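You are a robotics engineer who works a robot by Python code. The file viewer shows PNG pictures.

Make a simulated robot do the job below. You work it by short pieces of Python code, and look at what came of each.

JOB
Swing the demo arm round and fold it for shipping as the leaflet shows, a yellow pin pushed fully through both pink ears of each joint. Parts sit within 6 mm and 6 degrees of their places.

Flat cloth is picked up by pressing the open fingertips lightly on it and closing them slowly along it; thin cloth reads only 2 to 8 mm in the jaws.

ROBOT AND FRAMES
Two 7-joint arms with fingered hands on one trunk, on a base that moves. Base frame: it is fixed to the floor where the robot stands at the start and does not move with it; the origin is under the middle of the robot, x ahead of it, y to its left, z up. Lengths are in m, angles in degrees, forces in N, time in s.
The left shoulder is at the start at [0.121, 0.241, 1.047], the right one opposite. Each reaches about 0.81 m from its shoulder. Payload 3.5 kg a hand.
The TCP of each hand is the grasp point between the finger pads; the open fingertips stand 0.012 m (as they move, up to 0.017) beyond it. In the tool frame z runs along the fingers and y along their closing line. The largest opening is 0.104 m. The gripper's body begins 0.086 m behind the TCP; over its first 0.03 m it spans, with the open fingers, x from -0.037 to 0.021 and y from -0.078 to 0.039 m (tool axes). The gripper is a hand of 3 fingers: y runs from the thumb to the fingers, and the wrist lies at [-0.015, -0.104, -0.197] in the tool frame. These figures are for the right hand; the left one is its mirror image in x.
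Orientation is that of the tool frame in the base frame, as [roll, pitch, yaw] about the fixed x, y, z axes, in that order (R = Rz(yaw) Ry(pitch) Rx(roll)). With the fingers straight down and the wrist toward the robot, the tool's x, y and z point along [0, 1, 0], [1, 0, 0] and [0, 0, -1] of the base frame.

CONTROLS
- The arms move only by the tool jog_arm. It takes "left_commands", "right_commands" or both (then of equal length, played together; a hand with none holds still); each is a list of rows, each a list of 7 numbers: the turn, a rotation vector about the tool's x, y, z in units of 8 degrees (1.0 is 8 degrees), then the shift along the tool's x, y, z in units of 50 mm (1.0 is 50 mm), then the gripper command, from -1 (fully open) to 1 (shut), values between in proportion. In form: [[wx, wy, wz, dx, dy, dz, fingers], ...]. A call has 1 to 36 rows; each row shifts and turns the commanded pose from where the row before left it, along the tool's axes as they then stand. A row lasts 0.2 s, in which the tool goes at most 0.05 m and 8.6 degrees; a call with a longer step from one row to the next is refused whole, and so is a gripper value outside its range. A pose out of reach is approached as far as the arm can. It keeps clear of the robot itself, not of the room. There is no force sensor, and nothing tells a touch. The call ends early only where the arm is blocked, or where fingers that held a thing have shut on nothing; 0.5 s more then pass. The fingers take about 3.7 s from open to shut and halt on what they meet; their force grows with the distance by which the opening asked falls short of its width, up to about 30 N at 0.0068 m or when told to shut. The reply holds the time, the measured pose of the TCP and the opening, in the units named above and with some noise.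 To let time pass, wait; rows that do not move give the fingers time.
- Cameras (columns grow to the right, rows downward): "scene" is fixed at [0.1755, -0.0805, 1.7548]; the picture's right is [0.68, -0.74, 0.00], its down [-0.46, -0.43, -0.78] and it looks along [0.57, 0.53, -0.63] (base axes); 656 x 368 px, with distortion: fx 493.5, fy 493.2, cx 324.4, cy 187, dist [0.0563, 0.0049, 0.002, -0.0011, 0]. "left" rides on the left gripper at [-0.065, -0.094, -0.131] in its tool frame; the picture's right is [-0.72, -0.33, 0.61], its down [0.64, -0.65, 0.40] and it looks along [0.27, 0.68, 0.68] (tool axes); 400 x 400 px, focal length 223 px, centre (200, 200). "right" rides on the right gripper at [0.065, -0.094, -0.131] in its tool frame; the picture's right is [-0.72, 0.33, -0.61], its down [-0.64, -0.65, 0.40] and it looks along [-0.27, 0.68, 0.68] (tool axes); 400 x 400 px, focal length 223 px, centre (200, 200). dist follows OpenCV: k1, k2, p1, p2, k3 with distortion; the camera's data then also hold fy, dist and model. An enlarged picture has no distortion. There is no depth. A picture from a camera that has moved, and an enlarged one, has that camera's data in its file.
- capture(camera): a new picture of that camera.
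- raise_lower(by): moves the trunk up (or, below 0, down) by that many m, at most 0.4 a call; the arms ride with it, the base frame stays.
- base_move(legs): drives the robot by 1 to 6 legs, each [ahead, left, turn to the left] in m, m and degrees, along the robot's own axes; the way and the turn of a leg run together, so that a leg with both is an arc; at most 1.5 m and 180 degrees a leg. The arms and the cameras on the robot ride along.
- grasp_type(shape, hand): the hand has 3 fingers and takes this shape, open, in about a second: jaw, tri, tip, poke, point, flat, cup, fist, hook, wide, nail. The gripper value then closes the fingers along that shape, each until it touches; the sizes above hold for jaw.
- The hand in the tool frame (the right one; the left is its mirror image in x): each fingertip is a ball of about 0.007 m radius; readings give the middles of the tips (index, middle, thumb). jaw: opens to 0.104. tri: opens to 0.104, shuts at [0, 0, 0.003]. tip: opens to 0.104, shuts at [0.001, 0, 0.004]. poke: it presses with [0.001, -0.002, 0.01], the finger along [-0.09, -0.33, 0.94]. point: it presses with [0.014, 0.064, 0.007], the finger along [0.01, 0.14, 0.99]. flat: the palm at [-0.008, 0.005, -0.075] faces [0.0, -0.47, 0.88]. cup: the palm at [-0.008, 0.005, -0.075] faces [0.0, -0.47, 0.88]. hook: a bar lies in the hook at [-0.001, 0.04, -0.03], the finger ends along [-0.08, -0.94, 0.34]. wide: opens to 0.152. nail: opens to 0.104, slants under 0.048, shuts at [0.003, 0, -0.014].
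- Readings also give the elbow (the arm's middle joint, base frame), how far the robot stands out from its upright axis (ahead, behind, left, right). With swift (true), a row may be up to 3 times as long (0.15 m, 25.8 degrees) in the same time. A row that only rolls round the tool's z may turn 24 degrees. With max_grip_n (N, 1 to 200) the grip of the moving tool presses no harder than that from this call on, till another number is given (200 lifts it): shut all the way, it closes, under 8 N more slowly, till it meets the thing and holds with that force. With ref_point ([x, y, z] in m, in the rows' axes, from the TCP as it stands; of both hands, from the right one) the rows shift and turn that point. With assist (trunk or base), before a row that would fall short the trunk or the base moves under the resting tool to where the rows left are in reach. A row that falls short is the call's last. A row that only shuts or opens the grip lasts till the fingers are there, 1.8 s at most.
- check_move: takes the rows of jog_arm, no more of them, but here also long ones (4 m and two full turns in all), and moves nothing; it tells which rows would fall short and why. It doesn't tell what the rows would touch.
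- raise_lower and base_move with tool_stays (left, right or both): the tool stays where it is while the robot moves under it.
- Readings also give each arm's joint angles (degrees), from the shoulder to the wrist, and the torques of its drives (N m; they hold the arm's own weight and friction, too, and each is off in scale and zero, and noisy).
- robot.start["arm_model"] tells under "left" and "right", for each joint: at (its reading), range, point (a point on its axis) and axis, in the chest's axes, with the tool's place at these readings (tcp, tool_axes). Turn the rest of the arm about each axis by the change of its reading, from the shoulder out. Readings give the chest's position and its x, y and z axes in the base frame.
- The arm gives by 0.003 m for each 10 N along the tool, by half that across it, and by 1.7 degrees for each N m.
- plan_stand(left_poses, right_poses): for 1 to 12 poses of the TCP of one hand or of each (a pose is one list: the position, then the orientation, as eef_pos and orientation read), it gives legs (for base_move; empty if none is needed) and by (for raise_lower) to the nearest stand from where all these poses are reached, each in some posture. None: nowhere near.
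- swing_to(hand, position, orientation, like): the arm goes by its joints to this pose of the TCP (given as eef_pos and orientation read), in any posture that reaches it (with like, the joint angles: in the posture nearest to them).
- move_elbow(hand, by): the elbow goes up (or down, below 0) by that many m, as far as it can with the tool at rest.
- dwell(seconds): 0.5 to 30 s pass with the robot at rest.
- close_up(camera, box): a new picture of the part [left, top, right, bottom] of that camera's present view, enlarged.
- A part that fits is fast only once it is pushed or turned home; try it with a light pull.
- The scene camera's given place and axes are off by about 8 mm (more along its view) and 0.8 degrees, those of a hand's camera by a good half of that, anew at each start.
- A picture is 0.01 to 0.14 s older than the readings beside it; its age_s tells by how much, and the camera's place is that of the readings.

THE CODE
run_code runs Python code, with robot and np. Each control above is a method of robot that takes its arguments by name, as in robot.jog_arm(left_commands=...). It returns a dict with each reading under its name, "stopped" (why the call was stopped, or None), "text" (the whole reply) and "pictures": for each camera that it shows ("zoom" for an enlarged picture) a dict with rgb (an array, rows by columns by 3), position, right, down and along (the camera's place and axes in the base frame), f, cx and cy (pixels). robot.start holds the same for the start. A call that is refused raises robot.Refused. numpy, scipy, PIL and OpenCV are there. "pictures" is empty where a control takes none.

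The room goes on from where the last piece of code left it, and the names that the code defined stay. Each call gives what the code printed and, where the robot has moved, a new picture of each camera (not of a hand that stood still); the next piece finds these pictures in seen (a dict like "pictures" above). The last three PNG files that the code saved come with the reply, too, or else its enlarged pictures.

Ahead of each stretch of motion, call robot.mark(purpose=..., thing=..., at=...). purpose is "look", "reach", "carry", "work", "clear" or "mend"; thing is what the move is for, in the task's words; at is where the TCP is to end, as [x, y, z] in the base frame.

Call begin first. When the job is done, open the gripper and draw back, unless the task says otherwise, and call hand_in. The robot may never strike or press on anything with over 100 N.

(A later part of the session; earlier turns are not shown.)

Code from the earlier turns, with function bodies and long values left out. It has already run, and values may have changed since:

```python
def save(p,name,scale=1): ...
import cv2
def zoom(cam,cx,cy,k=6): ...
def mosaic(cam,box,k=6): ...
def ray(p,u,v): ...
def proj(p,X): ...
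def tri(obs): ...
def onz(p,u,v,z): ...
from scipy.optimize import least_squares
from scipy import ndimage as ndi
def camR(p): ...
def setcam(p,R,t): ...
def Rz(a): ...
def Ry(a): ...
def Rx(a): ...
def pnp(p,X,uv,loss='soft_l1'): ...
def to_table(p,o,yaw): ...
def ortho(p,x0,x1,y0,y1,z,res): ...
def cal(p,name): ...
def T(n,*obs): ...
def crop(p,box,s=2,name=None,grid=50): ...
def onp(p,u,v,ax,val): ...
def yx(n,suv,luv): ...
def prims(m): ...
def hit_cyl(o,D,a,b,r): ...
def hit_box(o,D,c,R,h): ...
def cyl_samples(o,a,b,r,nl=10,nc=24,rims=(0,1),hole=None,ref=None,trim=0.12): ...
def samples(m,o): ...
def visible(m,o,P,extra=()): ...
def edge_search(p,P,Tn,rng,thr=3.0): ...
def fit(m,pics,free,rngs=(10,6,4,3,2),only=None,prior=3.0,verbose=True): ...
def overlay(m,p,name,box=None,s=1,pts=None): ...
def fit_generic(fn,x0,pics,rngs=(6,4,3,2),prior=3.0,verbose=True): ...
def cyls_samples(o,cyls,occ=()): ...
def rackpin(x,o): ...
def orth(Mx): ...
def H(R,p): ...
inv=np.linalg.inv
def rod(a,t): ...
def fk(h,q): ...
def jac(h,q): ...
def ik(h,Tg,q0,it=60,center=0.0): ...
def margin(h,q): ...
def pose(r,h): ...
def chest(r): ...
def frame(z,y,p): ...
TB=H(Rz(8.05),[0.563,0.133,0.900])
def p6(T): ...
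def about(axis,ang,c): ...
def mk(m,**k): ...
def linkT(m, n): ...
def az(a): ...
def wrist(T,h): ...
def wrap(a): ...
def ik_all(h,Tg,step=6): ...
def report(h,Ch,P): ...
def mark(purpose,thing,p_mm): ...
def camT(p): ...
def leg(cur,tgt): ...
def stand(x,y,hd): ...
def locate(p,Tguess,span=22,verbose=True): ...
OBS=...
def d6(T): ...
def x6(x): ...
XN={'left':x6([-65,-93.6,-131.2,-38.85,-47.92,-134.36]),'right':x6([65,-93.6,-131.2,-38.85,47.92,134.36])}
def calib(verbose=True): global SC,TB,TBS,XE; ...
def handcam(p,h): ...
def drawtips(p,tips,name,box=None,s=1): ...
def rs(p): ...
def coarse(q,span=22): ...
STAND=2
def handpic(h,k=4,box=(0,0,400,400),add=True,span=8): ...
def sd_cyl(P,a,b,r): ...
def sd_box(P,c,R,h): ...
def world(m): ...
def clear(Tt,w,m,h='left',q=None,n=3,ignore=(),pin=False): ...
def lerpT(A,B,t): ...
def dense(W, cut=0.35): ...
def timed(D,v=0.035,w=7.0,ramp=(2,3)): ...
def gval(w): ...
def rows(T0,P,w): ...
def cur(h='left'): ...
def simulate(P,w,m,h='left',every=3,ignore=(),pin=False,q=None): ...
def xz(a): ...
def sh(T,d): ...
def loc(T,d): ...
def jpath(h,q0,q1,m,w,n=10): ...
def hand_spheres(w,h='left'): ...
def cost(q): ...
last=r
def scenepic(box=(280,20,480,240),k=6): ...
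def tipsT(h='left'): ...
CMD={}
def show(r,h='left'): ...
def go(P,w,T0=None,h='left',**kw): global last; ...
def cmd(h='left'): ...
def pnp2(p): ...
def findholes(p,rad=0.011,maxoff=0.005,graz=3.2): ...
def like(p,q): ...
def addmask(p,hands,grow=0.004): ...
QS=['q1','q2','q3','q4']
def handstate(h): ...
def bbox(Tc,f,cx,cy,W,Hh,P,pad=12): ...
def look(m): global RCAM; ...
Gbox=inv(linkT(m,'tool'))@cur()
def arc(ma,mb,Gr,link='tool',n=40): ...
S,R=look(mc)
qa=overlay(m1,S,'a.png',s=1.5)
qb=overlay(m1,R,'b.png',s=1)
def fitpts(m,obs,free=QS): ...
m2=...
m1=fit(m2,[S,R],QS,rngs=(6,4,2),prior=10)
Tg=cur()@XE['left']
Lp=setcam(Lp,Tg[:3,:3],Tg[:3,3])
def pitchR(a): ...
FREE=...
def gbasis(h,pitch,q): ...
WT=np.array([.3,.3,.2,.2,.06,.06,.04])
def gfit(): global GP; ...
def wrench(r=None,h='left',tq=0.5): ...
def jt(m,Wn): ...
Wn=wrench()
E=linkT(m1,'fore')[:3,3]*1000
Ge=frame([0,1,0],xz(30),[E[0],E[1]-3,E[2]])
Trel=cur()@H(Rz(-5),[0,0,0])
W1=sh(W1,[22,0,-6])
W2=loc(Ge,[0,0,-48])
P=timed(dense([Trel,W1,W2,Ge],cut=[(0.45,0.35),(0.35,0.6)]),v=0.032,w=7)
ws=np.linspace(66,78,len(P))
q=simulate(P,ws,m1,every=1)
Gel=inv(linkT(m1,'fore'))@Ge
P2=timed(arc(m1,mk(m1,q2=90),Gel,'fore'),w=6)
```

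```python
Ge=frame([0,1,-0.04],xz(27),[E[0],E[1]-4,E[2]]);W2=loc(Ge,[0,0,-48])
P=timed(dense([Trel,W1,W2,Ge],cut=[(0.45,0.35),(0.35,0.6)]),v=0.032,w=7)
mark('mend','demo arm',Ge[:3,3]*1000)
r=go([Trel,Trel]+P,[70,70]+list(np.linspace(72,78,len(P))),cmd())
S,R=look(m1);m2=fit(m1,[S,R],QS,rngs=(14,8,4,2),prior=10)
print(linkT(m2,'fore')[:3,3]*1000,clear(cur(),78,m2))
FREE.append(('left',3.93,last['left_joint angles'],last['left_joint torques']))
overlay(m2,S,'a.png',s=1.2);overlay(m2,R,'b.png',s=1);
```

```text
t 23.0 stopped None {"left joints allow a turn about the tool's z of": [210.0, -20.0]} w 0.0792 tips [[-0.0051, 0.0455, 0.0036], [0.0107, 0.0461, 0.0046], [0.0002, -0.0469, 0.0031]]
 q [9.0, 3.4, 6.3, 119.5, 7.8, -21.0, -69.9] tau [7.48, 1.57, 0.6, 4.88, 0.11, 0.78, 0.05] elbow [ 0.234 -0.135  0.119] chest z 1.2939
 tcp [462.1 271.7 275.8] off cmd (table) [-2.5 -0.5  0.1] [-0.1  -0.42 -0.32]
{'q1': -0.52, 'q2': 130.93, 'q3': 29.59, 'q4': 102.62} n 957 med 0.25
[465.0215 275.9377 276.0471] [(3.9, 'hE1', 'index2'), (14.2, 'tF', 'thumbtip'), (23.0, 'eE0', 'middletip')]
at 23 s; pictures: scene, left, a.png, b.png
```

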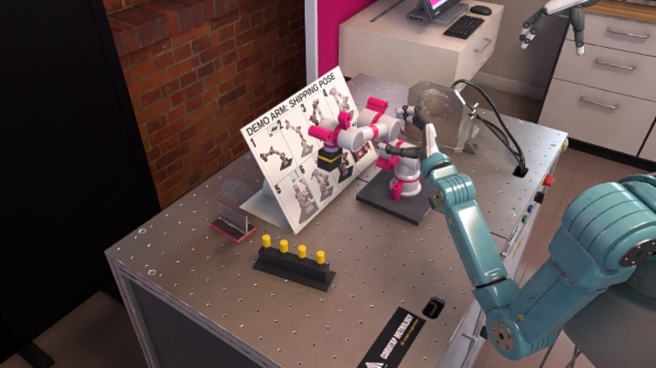

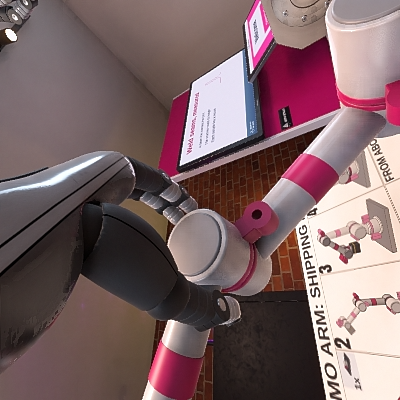

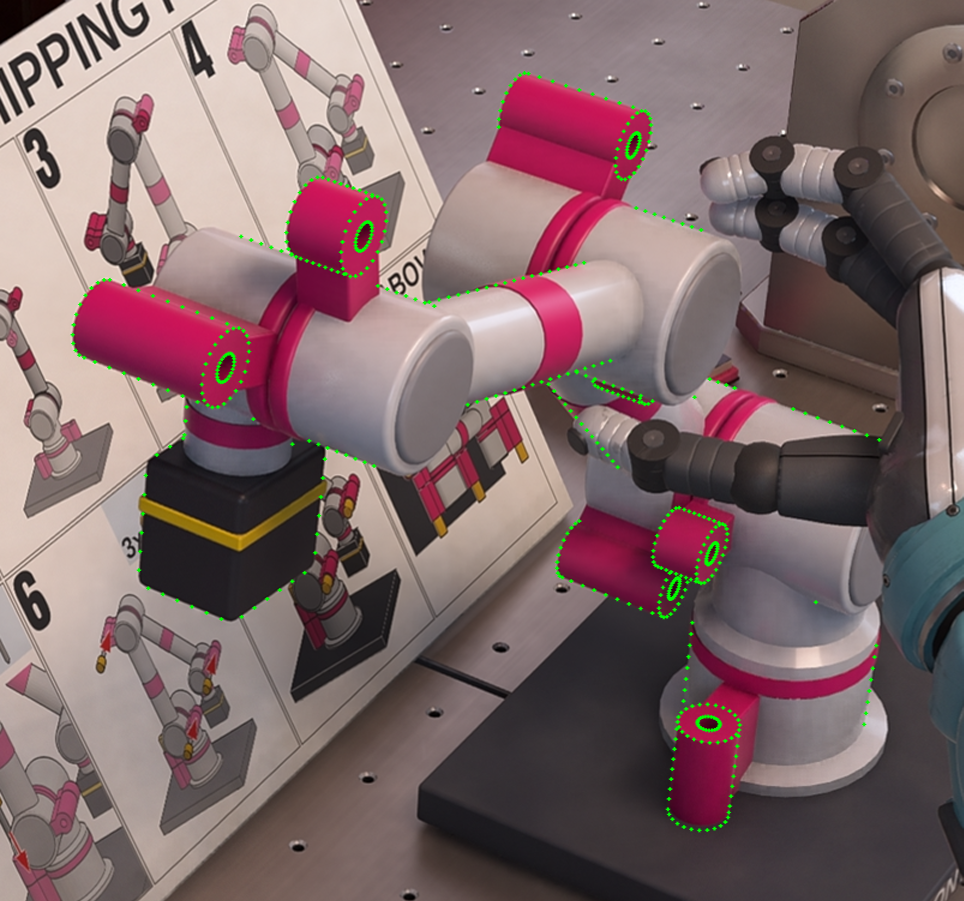

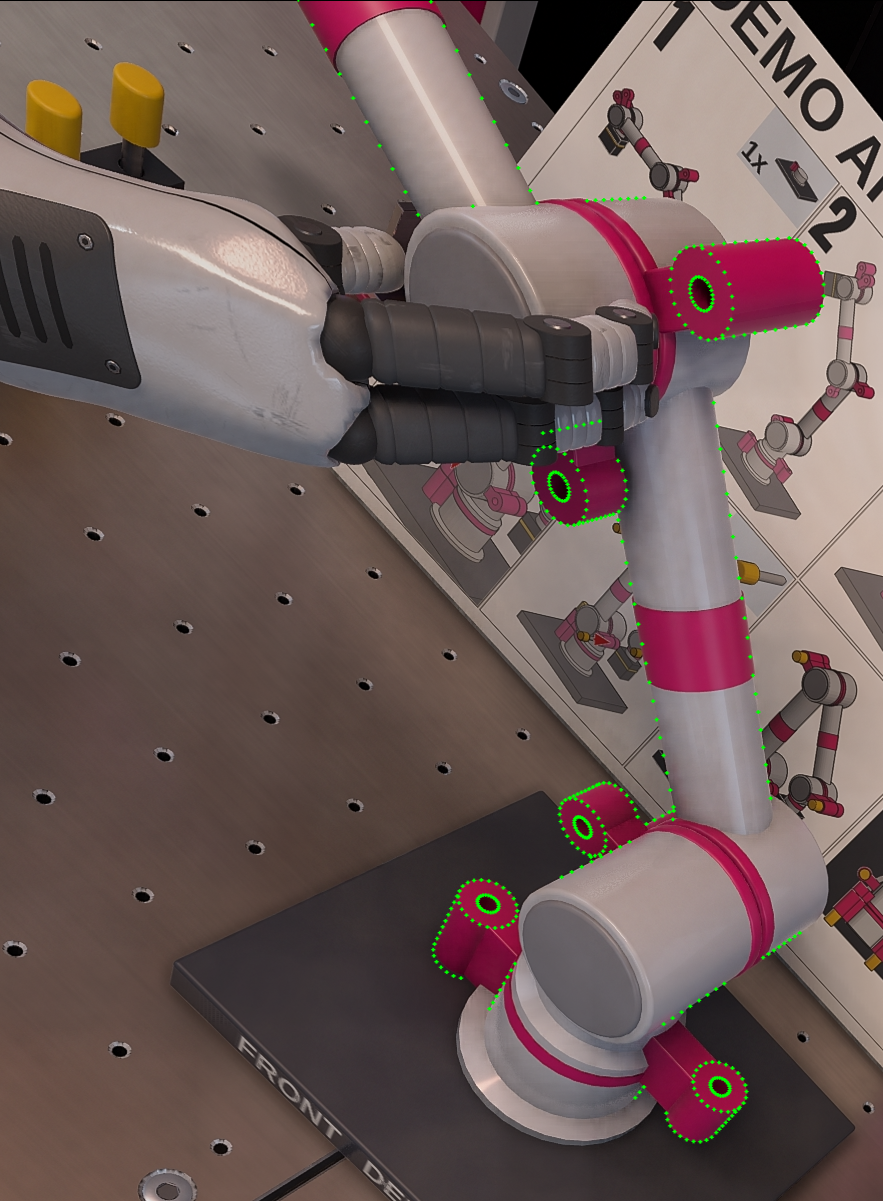

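```python
CMD['left']=pose(last,'left')
G0=sh(cur(),[1.5,0,0.3]);Gel=inv(linkT(m2,'fore'))@G0
mc=mk(m2,q2=91,q1=0)
P=timed(arc(m2,mc,Gel,'fore'),w=5,ramp=(2,3))
mark('work','demo arm',P[-1][:3,3]*1000)
r=go([G0,G0]+P,0,cmd())
def pinkmap(p):
    a=p['rgb'].astype(np.float32);return ((a[...,0]>2.2*a[...,1]+8)&(a[...,2]>a[...,1]+4)&(a[...,0]>40)).astype(np.float32)
def pinkfit(m,pics,free=QS,sig=(30,14,6)):
    from scipy.optimize import minimize
    m=dict(m);u=np.random.RandomState(0).rand(40,3)
    def pts(mm):
        C=prims(mm)[0];out=[]
        for n,(a,b,r) in C.items():
            if n in('tU','tF'): c=(a+b)/2;d=(b-a)/np.linalg.norm(b-a)*0.01;a,b=c-d,c+d
            elif n[0]!='e': continue
            ax=(b-a)/np.linalg.norm(b-a);e1=np.cross(ax,[.3,.5,.8]);e1/=np.linalg.norm(e1);e2=np.cross(ax,e1)
            out.append(a+u[:,:1]*(b-a)+r*np.sqrt(u[:,1:2])*(np.cos(6.283*u[:,2:])*e1+np.sin(6.283*u[:,2:])*e2))
        return np.concatenate(out)
    D=[cv2.distanceTransform((1-np.maximum(cv2.morphologyEx(pinkmap(p),cv2.MORPH_OPEN,np.ones((9,9))),1-p.get('mask',1))).astype(np.uint8),cv2.DIST_L2,5) for p in pics]
    x0=np.array([m[k] for k in free])
    for s_ in sig:
        P0=pts(m);C,B=prims(m);vis=[]
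        for p in pics:
            d=P0-p['position'];dist=np.linalg.norm(d,axis=1);d/=dist[:,None];t=np.min([hit_cyl(p['position'],d,*v) for n,v in C.items() if n[0]!='e'],0);vis.append(t>dist-0.02)
        def f(x):
            P=pts(mk(m,**dict(zip(free,x))))
            return np.concatenate([ndi.map_coordinates(d,proj(p,P[v]).T[::-1],order=1,mode='constant') for p,d,v in zip(pics,D,vis)]+[(x-x0)*0.5])
        s=least_squares(f,[m[k] for k in free],loss='cauchy',f_scale=s_,diff_step=None,max_nfev=25);m.update(zip(free,s.x))
    return m
def state(mg,free=QS,pink=True,extra=()):
    global S,R
    S,R=look(mg)
    if pink: mg=pinkfit(mg,[S,R],free)
    m=fit(mg,[S,R,*extra],free,rngs=(12,7,4,2),prior=10)
    overlay(m,S,'a.png',s=1.2);overlay(m,R,'b.png',s=1);return m
m3=state(mk(mc,q2=93))
Wn=wrench();print(Wn.round(2),jt(m3,Wn).round(2))
```

```text
t 26.1 stopped None {"left joints allow a turn about the tool's z of": [190.0, -40.0]} w 0.0415 tips [[-0.0053, -0.0056, -0.0004], [0.0098, 0.0027, 0.001], [0.0003, -0.0366, 0.0047]]
 q [41.1, 12.1, -24.1, 108.3, -11.3, -65.1, -68.6] tau [12.39, -0.18, 2.47, 3.51, -0.47, 0.68, 0.02] elbow [0.295 0.    0.19 ] chest z 1.2939
 tcp [590.7 268.6 324.7] off cmd (table) [-0.8 -1.9 -1.2] [ 0.28  0.38 -0.08]
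{'q1': 178.24, 'q2': 93.19, 'q3': 34.7, 'q4': 55.79} n 158 med 0.5
[ 2.13  1.62  1.01 -0.27  0.14  0.19] [ 0.2   0.55  0.15 -0.02]
at 27 s; pictures: scene, left, a.png, b.png
```

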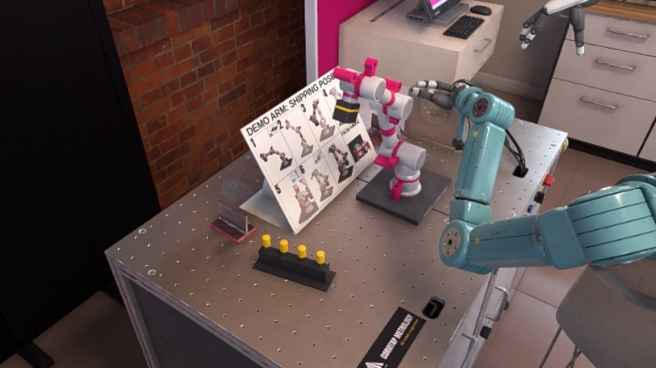

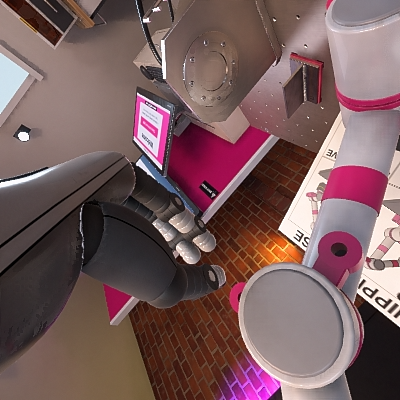

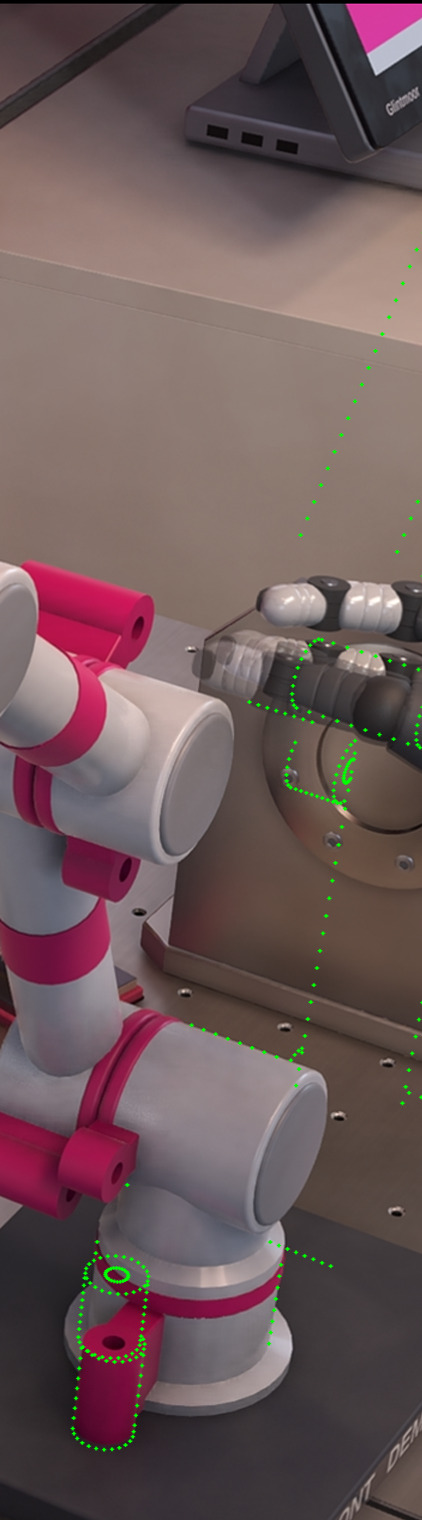

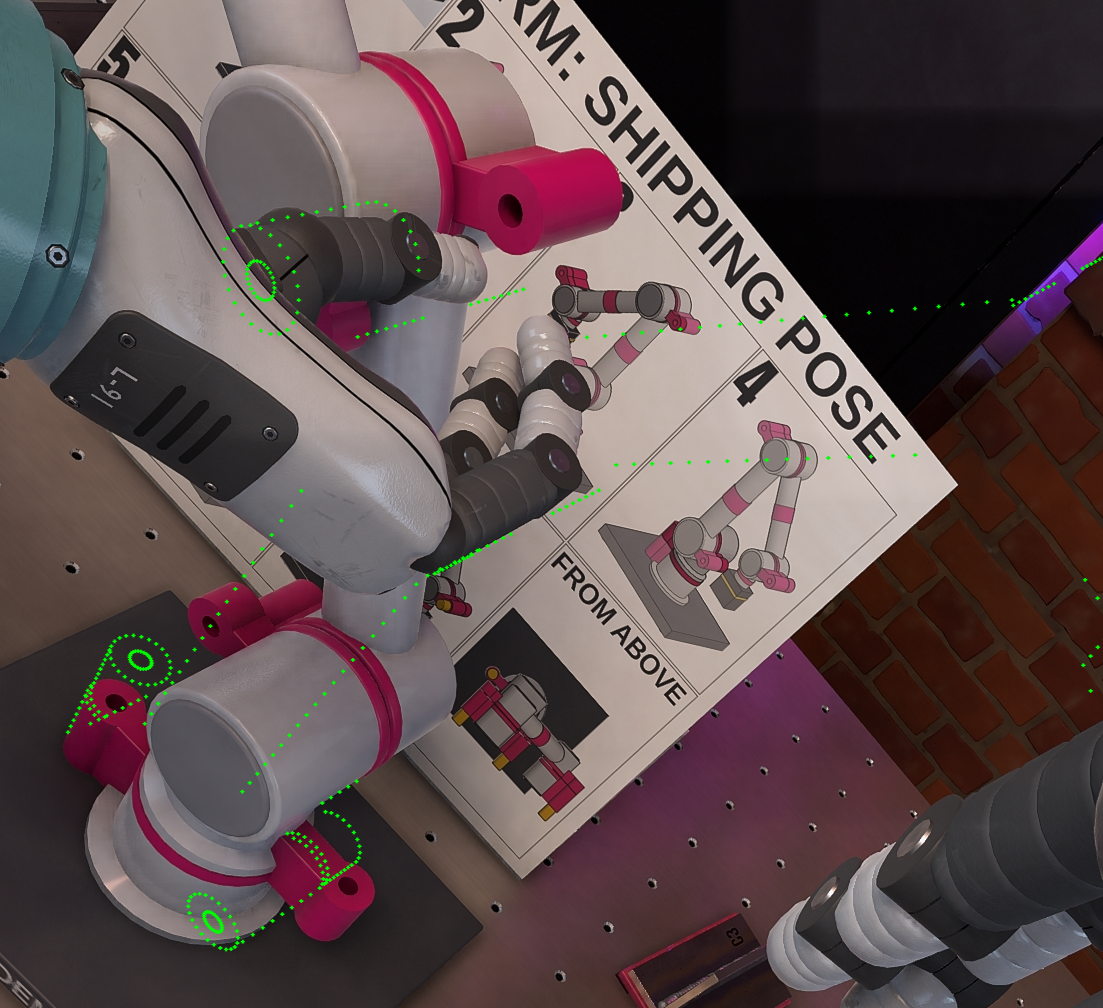

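```python
print(last['text'])
Sx=scenepic((315,40,480,215));save(Sx,'c.png')
S,R=look(mk(m2,q2=108))
p=mosaic('left',[100,0,400,400],k=4);Tg=cur()@XE['left'];Lp=addmask(setcam(p,Tg[:3,:3],Tg[:3,3]),[('left',cur(),10,None)])
mg=pinkfit(mk(m2,q2=108),[S,R],['q2']);print(mg['q2'])
m3=fit(mk(mg,q1=-3),[S,R],QS,rngs=(25,14,8,4,2),prior=10)
overlay(m3,S,'a.png',s=1.2);overlay(m3,Lp,'b.png',box=(0,0,1200,1600),s=0.8);
```

```text
time_s: 26.1
left_eef_pos: [1.1218, 0.4781, 1.2048]
left_orientation: [-96.4, -77.0, 15.9]
left_gripper_width: 0.0415
left_shape: jaw
left_fingertips: [[-0.0053, -0.0056, -0.0004], [0.0098, 0.0027, 0.001], [0.0003, -0.0366, 0.0047]]
left_joint angles: [41.1, 12.1, -24.1, 108.3, -11.3, -65.1, -68.6]
left_joint torques: [12.39, -0.18, 2.47, 3.51, -0.47, 0.68, 0.02]
left_elbow: [0.867, 0.1708, 1.0705]
right_eef_pos: [1.319, 0.2729, 1.3059]
right_orientation: [-178.4, -0.1, -163.7]
right_gripper_width: 0.1036
right_shape: jaw
right_fingertips: [[0.0057, 0.0581, 0.0027], [-0.011, 0.0591, 0.0039], [-0.0001, -0.0596, 0.0019]]
right_joint angles: [104.7, 18.5, -63.3, 70.2, 84.9, -86.6, 7.8]
right_joint torques: [14.09, -0.7, 5.84, 0.97, 0.01, 0.54, 0.01]
right_elbow: [1.4398, -0.0424, 1.3579]
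left joints allow a turn about the tool's z of: [190.0, -40.0]
trunk travel left (down, up): [-0.387, 0.367]
robot x, y, heading: [1.0058, -0.1839, 61.1]
stands out: [0.655, 0.24, 0.356, 0.389]
chest position: [1.0159, -0.1614, 1.2939]
chest axes: [[0.4809, 0.8741, -0.0683], [-0.8762, 0.482, -0.0002], [0.0328, 0.0599, 0.9977]]
113.03413866584725
{'q1': -0.51, 'q2': 112.91, 'q3': 29.59, 'q4': 102.61} n 920 med 0.25
at 27 s; pictures: c.png, a.png, b.png
```

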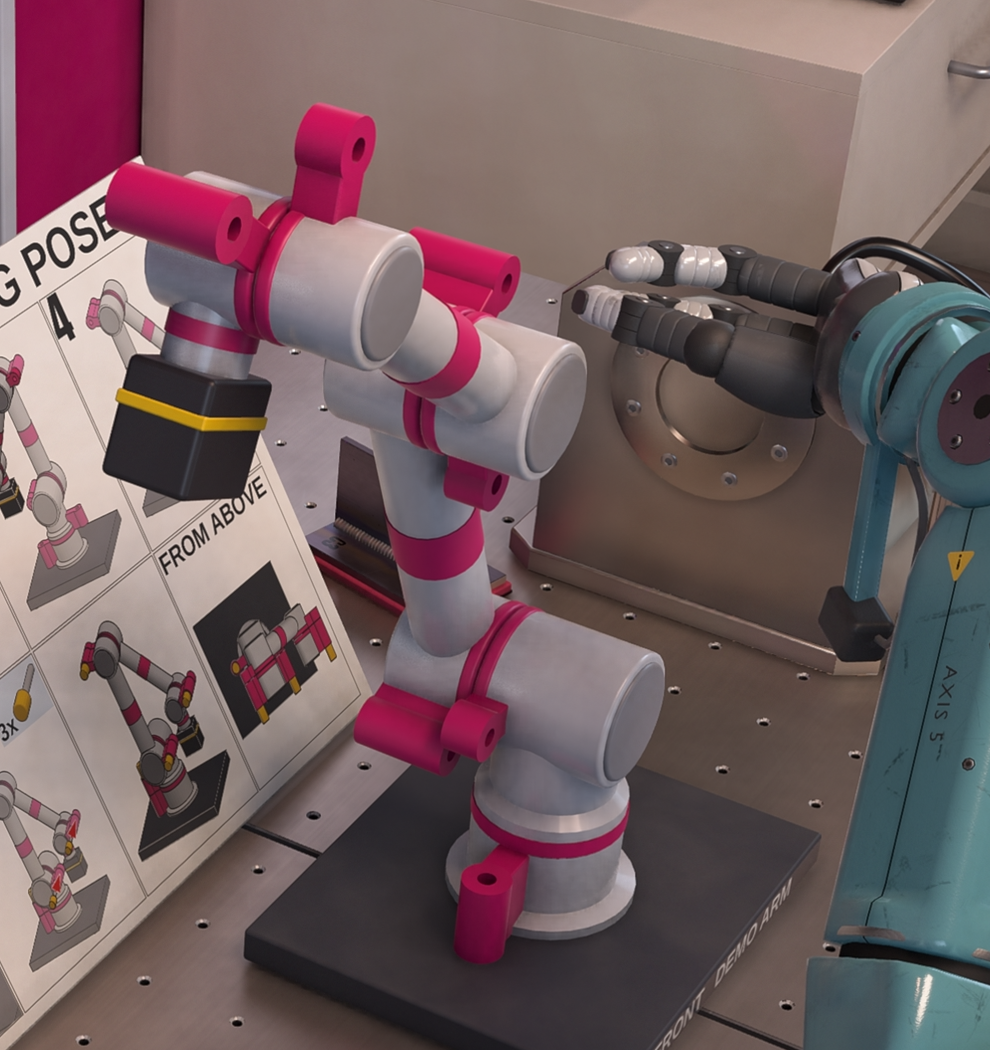

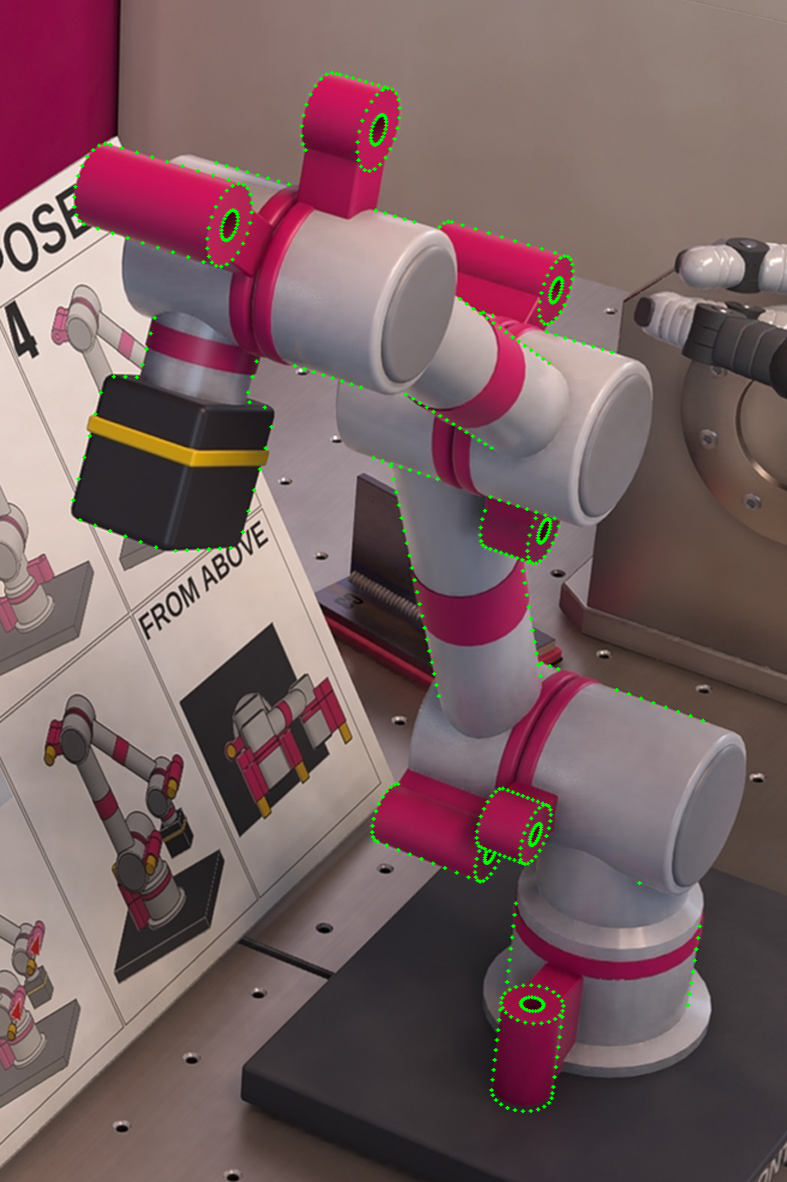

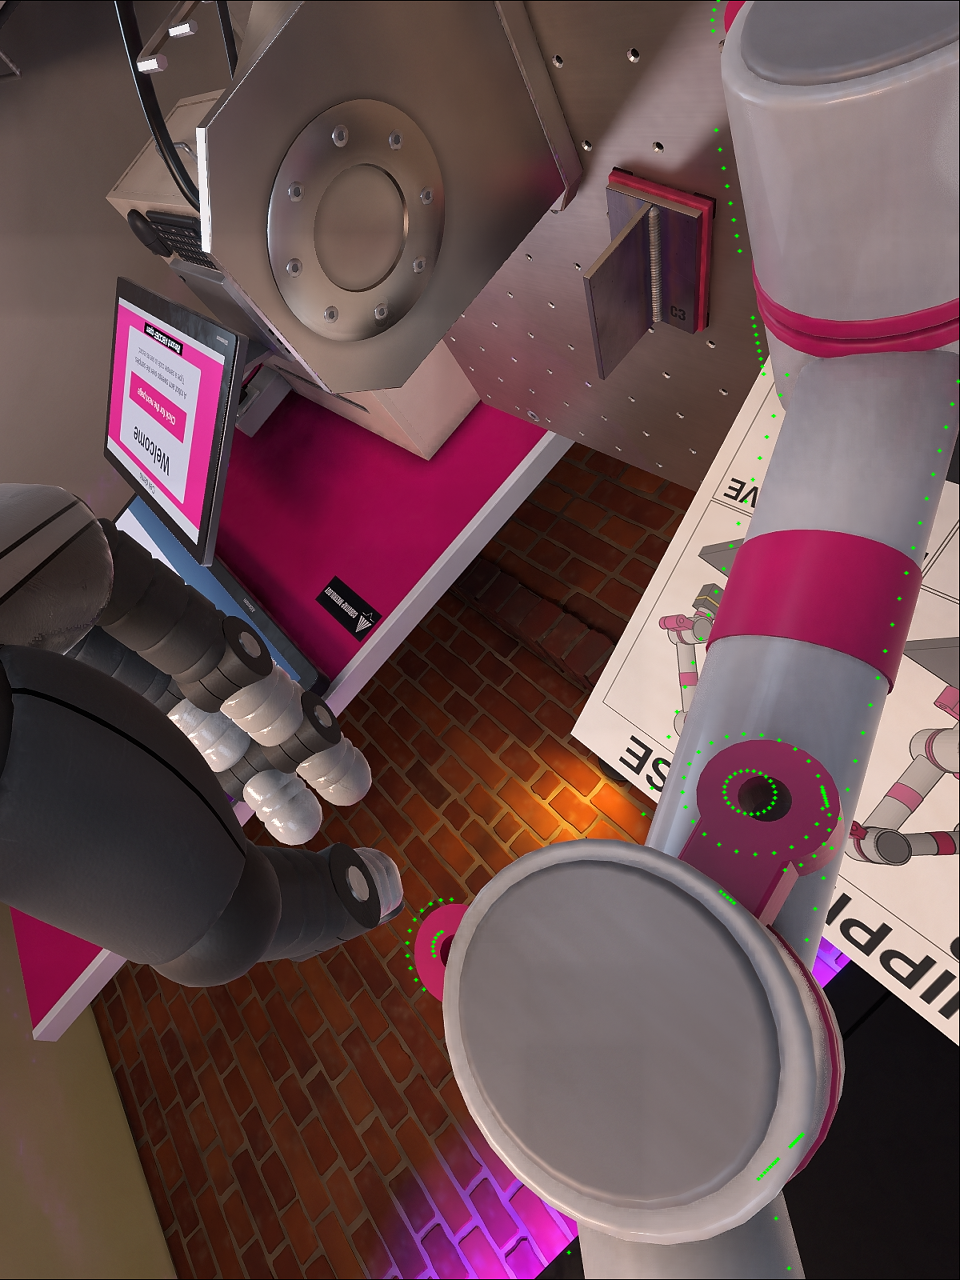

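```python
Tn_=inv(TB)@camT(p)@inv(XN['left']);print('now vs cmd',d6(inv(cmd())@Tn_),'reading vs cmd',d6(inv(cmd())@cur()))
def campose(p,m,rngs=(20,12,6,3,2),only=None,sg=(1.5,0.3),verbose=True):
    T0=camT(p);x=np.zeros(6)
    for rng in rngs:
        T1=T0@x6(x);q=setcam(p,T1[:3,:3],T1[:3,3])
        P,Tn,K=samples(m,q['position']);e,n,ok=edge_search(q,P,Tn,rng);p['_g']=q['_g'];ok&=visible(m,q['position'],P)&(K!='no')
        if only: ok&=np.array([k.startswith(tuple(only)) for k in K])
        def f(x):
            T1=T0@x6(x);return np.r_[((proj(setcam(p,T1[:3,:3],T1[:3,3]),P[ok])-e[ok])*n[ok]).sum(1),x/np.repeat(sg,3)]
        s=least_squares(f,x,loss='cauchy',f_scale=max(0.6,rng/4));x=s.x
    T1=T0@x6(x)
    if verbose: print('campose',x.round(2),ok.sum(),np.median(abs(s.fun)).round(2))
    return setcam(p,T1[:3,:3],T1[:3,3])
Lp2=campose(Lp,m3,rngs=(30,20,12,6,3,2));print('seen vs cmd',d6(inv(cmd())@camT(Lp2)@inv(XE['left'])))
def fork(m,roll,gap):
    E=linkT(m,'fore')[:3,3]*1000;tip=E+xz(m['q2']+90)*(28+8+gap)+[0,10,0]
    T1=about([0,1,0],-roll,[0,0,0])@frame(az(77),az(-13),[0,0,0]);T1=T1@H(Ry(-5),[0,0,0])
    T1[:3,3]=tip/1000-T1[:3,:3]@[0,-0.0495,0.003];return T1
F0=fork(m3,14,6);print(F0[:3,3]*1000,F0[:3,2],clear(F0,84,m3,n=5),clear(fork(mk(m3,q2=90),0,0),84,mk(m3,q2=90),n=5))
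Wa=sh(cmd(),[2,-40,0]);Wb=sh(F0,[-3,-50,0])
P=timed(dense([cmd(),Wa,Wb,F0],cut=[(0.5,0.3),(0.35,0.5)]),v=0.016,w=5);print(len(P))
simulate(P,np.minimum(84,5+5.6*np.arange(len(P))),m3,every=1);
```

```text
now vs cmd [ 0.94  0.8  -1.28  0.08  0.11  0.21] reading vs cmd [-1.37 -0.56 -1.8  -0.    0.3   0.38]
campose [-2.4  -1.22  1.64 -0.22  0.16 -0.16] 153 0.26
seen vs cmd [-0.05  1.45 -2.12  0.21  0.15  0.2 ]
[525.5779 271.3868 304.5714] [ 0.2385  0.9707 -0.0304] [(3.4, 'hE1', 'thumb2'), (12.8, 'tF', 'thumbtip'), (16.8, 'hE0', 'thumbtip'), (26.3, 'weE1', 'thumbtip'), (34.2, 'eE0', 'middletip')] [(-2.2, 'hE1', 'thumb2'), (7.7, 'tF', 'thumbtip'), (13.8, 'hE0', 'thumbtip'), (20.4, 'weE1', 'thumbtip'), (30.6, 'tU', 'thumbtip')]
13
0 [592. 265. 326.] [ 41  12 -24 109 -12 -65 -68] e0.0 el [ 0.29 -0.    0.19] [(23.5, 'hE1', 'thumb2'), (32.6, 'eE0', 'thumbtip')]
1 [592. 255. 326.] [ 40  11 -25 111 -13 -67 -68] e0.0 el [ 0.3  -0.    0.19] [(26.4, 'hE1', 'thumbtip'), (42.0, 'eE0', 'thumbtip')]
2 [591. 240. 325.] [ 38  11 -26 114 -14 -68 -67] e0.0 el [ 0.29 -0.01  0.18] [(29.4, 'hE1', 'thumbtip'), (52.7, 'tF', 'thumbtip')]
3 [581. 230. 322.] [ 35  13 -24 118 -12 -65 -65] e0.0 el [ 0.28 -0.02  0.17] [(25.6, 'hE1', 'thumbtip'), (48.2, 'tF', 'thumbtip')]
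4 [570. 227. 319.] [ 31  15 -22 121  -9 -61 -63] e0.0 el [ 0.26 -0.02  0.16] [(21.5, 'hE1', 'thumbtip'), (40.2, 'tF', 'thumbtip')]
5 [559. 226. 315.] [ 27  18 -19 123  -6 -55 -61] e0.0 el [ 0.23 -0.03  0.16] [(21.6, 'hE1', 'thumbtip'), (33.8, 'tF', 'thumbtip')]
6 [547. 225. 312.] [ 23  20 -17 125  -3 -49 -59] e0.0 el [ 0.21 -0.04  0.15] [(21.9, 'hE1', 'thumbtip'), (31.0, 'tF', 'thumbtip')]
7 [536. 225. 309.] [ 20  22 -14 126   1 -43 -57] e0.0 el [ 0.19 -0.04  0.15] [(20.1, 'hE1', 'thumbtip'), (30.2, 'tF', 'thumbtip')]
8 [526. 233. 305.] [ 17  25 -11 125   5 -35 -56] e0.0 el [ 0.17 -0.04  0.15] [(10.4, 'hE1', 'thumbtip'), (24.9, 'tF', 'thumbtip')]
9 [524. 248. 305.] [ 18  27 -11 122   8 -32 -55] e0.0 el [ 0.17 -0.04  0.16] [(-4.9, 'hE1', 'thumbtip'), (14.4, 'tF', 'thumbtip')]
10 [525. 260. 305.] [ 19  28 -11 119   9 -31 -55] e0.0 el [ 0.17 -0.03  0.16] [(-3.6, 'hE1', 'thumbtip'), (8.5, 'tF', 'thumbtip')]
11 [525. 268. 305.] [ 20  29 -11 118  10 -30 -55] e0.0 el [ 0.17 -0.02  0.16] [(-1.5, 'hE1', 'thumb2'), (7.5, 'tF', 'thumbtip')]
12 [526. 271. 305.] [ 21  29 -11 117  10 -30 -55] e0.0 el [ 0.17 -0.02  0.17] [(-0.1, 'hE1', 'thumb2'), (8.8, 'tF', 'thumbtip')]
at 27 s; pictures: none, as the robot has not moved
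```

```python
mark('mend','demo arm',F0[:3,3]*1000)
Wb=sh(F0,[-4,-38,0])
P=timed(dense([cmd(),Wa,Wb],cut=[(0.5,0.3)]),v=0.016,w=5);print(len(P))
r=go(P+[Wb],84,cmd())
def leftpic(m,k=4,box=(0,0,400,400),add=True,**kw):
    p=mosaic('left',list(box),k=k);Tg=cur()@XE['left'];q=addmask(setcam(p,Tg[:3,:3],Tg[:3,3]),[handstate('left')[:3]+(None,)])
    q=campose(q,m,**kw);print('seen - reading (tool)',d6(inv(cur())@camT(q)@inv(XE['left'])))
    if add: OBS.append(dict(h='left',stand=STAND,tcp=pose(last,'left'),nom=camT(p),cam=camT(q)))
    return q
Lp=leftpic(m3);calib()
FREE.append(('left',3.93,last['left_joint angles'],last['left_joint torques']))
overlay(m3,Lp,'a.png',box=(0,0,1600,1600),s=0.7);
```

```text
11
t 30.0 stopped None {"left joints allow a turn about the tool's z of": [200.0, -50.0]} w 0.0865 tips [[-0.0056, 0.0489, 0.005], [0.01, 0.0492, 0.0039], [-0.0001, -0.05, 0.0029]]
 q [16.1, 27.1, -11.1, 124.9, 5.1, -34.0, -53.5] tau [7.97, 3.16, 3.07, 3.71, -0.24, 0.81, 0.0] elbow [ 0.161 -0.043  0.155] chest z 1.294
 tcp [521.4 234.1 304.1] off cmd (table) [-0.2  0.7 -0.5] [0.15 0.42 0.14]
campose [-1.19 -2.55  0.24 -0.04 -0.06  0.01] 127 0.24
seen - reading (tool) [-0.5   2.2  -1.67 -0.01  0.06 -0.05]
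[ 11.2   -5.01 -19.52  -0.02  -0.     0.08  -3.64   2.22  -0.38   0.46  -0.2    0.09   0.44  -1.92  -2.42   0.53  -0.17  -0.53   0.52   0.08   0.03  -0.03
   0.01   0.01   0.04  -0.08  -0.05  -0.01]
[1.02 0.8  0.74 0.04 0.03 0.1  0.73 0.83 0.78 0.07 0.07 0.08 0.87 0.87 0.9  0.07 0.07 0.1  1.29 0.75 0.82 0.07 0.68 0.71 0.07 0.69 0.75 0.07]
[[ 0.32  0.1   0.54  0.09 -0.04  0.07]
 [ 0.34  0.04  0.64  0.15  0.11  0.04]
 [-0.34 -0.04 -0.59 -0.   -0.01 -0.04]
 [-0.09 -0.33  0.21 -0.05 -0.08 -0.07]
 [ 0.81 -0.52  0.59 -0.04 -0.05  0.05]
 [ 0.26 -0.37  0.74 -0.09 -0.08  0.05]
 [-0.76  0.4  -0.61 -0.01  0.1  -0.13]
 [-0.25  1.13 -0.86  0.03  0.06 -0.  ]]
[574.72 129.55 880.48  -0.02  -0.     8.12]
at 30 s; pictures: scene, left, a.png
```

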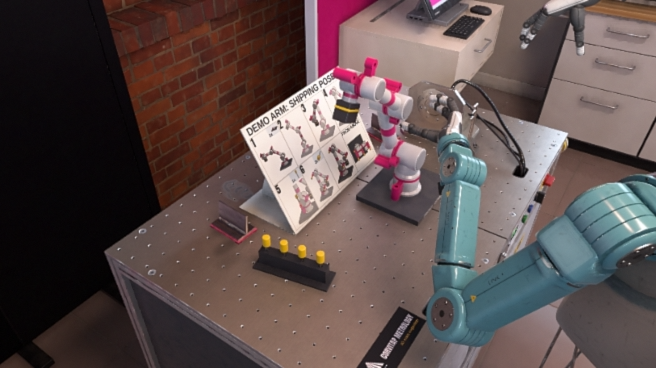

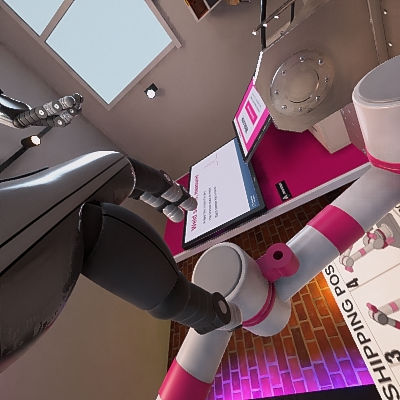

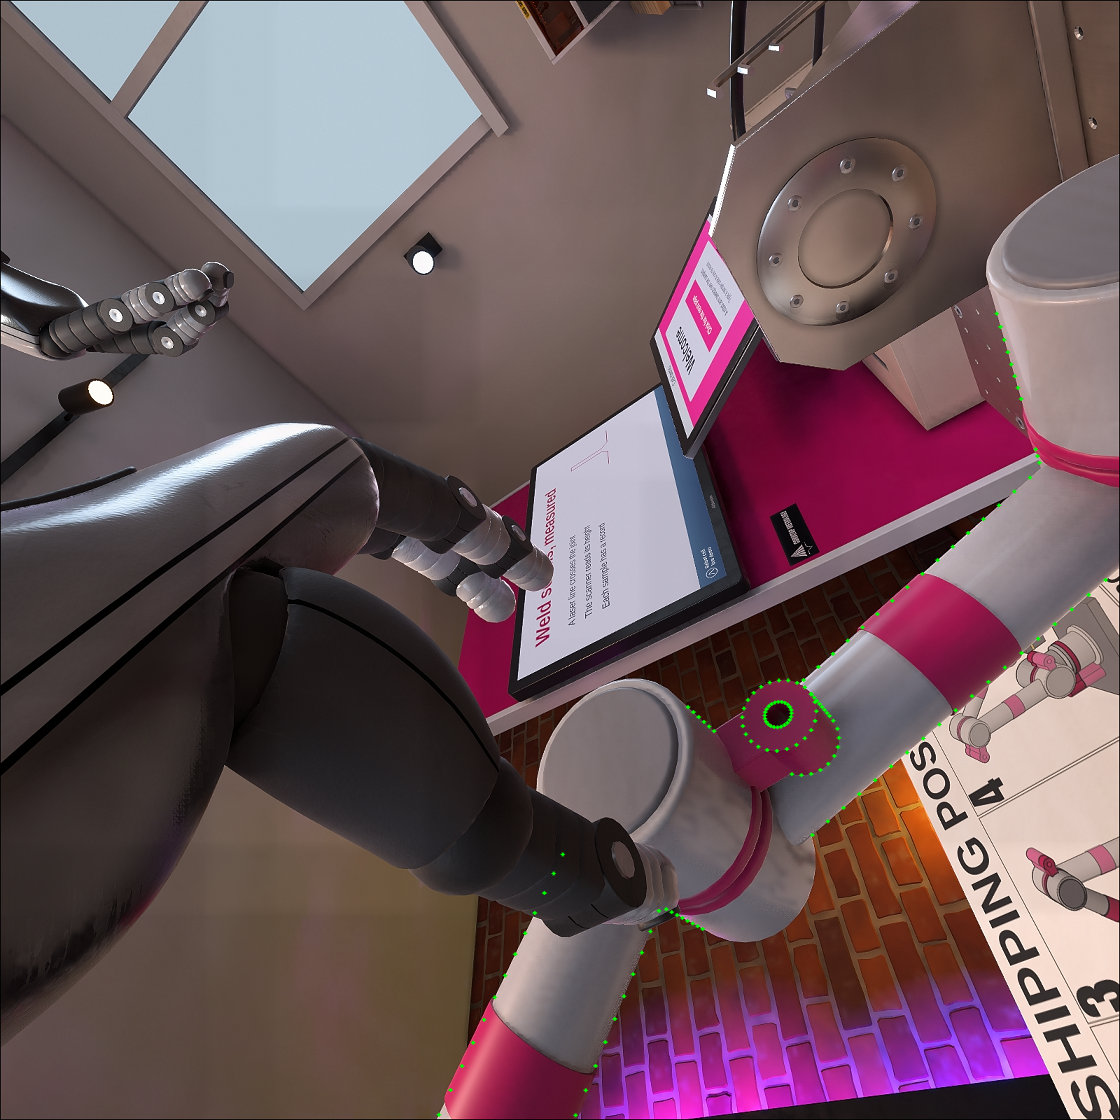

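```python
mark('work','demo arm',fork(mk(m3,q2=90),0,-10)[:3,3]*1000)
A_=[fork(mk(m3,q2=a),14*(a-90)/23,0) for a in np.linspace(m3['q2']-0.5,100,12)]
P=timed(dense([cmd(),F0,A_[0]],cut=[(0.15,0.6)])+A_[1:],v=0.011,w=4,ramp=(1,2));print(len(P))
r=go(P,84,cmd())
m4=state(mk(m3,q2=104),free=['q2']);m4=fit(m4,[S,R],QS,rngs=(6,3,2))
Wn=wrench();print(Wn.round(2),jt(m4,Wn).round(2));print('thumb',(tipsT()[2]-linkT(m4,'fore')[:3,3])*1000)
```

```text
10
t 32.5 stopped None {"left joints allow a turn about the tool's z of": [210.0, -50.0]} w 0.0841 tips [[-0.0062, 0.0499, 0.0043], [0.01, 0.0492, 0.0039], [0.0, -0.0539, 0.0017]]
 q [32.5, 27.1, -19.6, 113.3, 7.6, -41.8, -56.1] tau [13.73, -0.57, 1.31, 5.19, 0.34, 2.35, -0.1] elbow [0.203 0.014 0.186] chest z 1.2934
 tcp [567.3 273.4 317.9] off cmd (table) [-5.8  2.4 -3.1] [0.02 0.07 1.04]
{'q2': 103.94} n 925 med 0.25
{'q1': -0.48, 'q2': 103.93, 'q3': 29.65, 'q4': 102.55} n 923 med 0.25
[13.33  3.37  4.5  -0.13  0.31 -0.19] [-0.27 -3.   -0.2   1.96]
thumb [-32.667   11.0545  -6.7949]
at 33 s; pictures: scene, left, a.png, b.png
```

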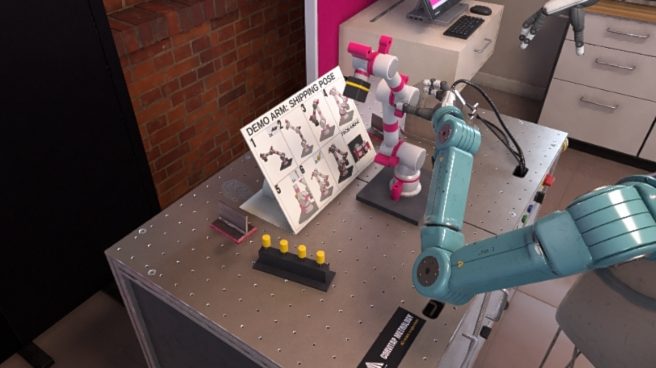

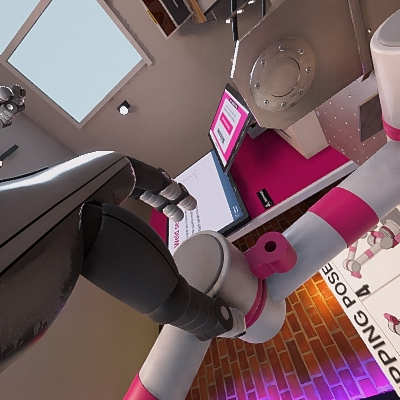

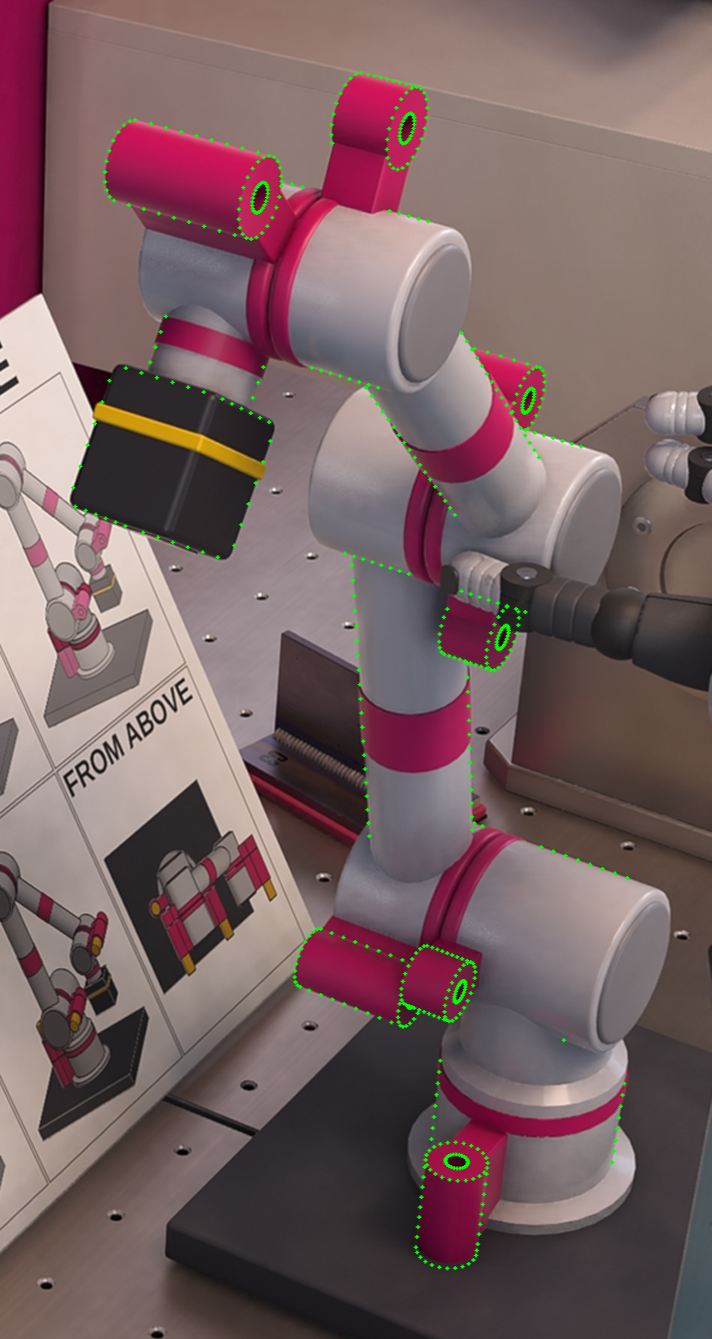

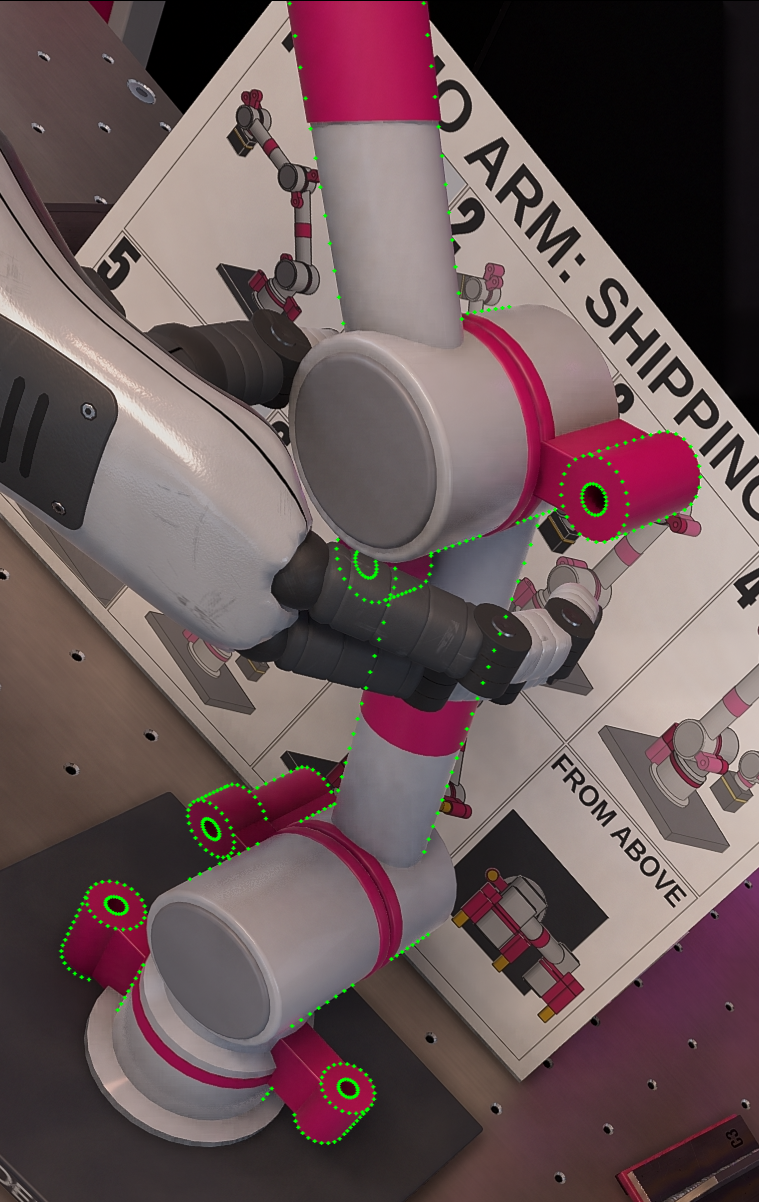

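```python
def turn_about(m,link,T0,d,n=16):
    L=linkT(m,link);ax=np.array([0,0,1.]) if link=='turret' else -L[:3,1]
    return [about(ax,a,L[:3,3]*1000)@T0 for a in np.linspace(0,d,n)]
P=timed(turn_about(m4,'upper',cmd(),-12.4),v=0.010,w=4,ramp=(1,2));print(len(P))
r=go(P,84,cmd())
m5=state(mk(m4,q2=91.2),pink=False)
Wn=wrench();print(Wn.round(2),jt(m5,Wn).round(2));print('thumb',(tipsT()[2]-linkT(m5,'fore')[:3,3])*1000)
```

```text
6
t 34.1 stopped None {"left joints allow a turn about the tool's z of": [210.0, -60.0]} w 0.0827 tips [[-0.0062, 0.0499, 0.0043], [0.01, 0.0492, 0.0039], [0.0012, -0.0482, 0.0037]]
 q [44.7, 24.4, -28.6, 106.6, 9.3, -54.0, -61.5] tau [13.54, -1.77, 1.89, 3.87, 0.56, 1.79, -0.06] elbow [0.246 0.038 0.218] chest z 1.2934
 tcp [611.2 272.9 320. ] off cmd (table) [-4.6  2.2 -1.3] [0.18 0.07 0.8 ]
{'q1': -0.58, 'q2': 89.99, 'q3': 32.22, 'q4': 103.19} n 680 med 0.29
[10.96  3.04  2.06 -0.45  0.45 -0.38] [-0.31 -2.54 -0.36  1.4 ]
thumb [-30.8055  11.9923   1.0994]
at 34 s; pictures: scene, left, a.png, b.png
```

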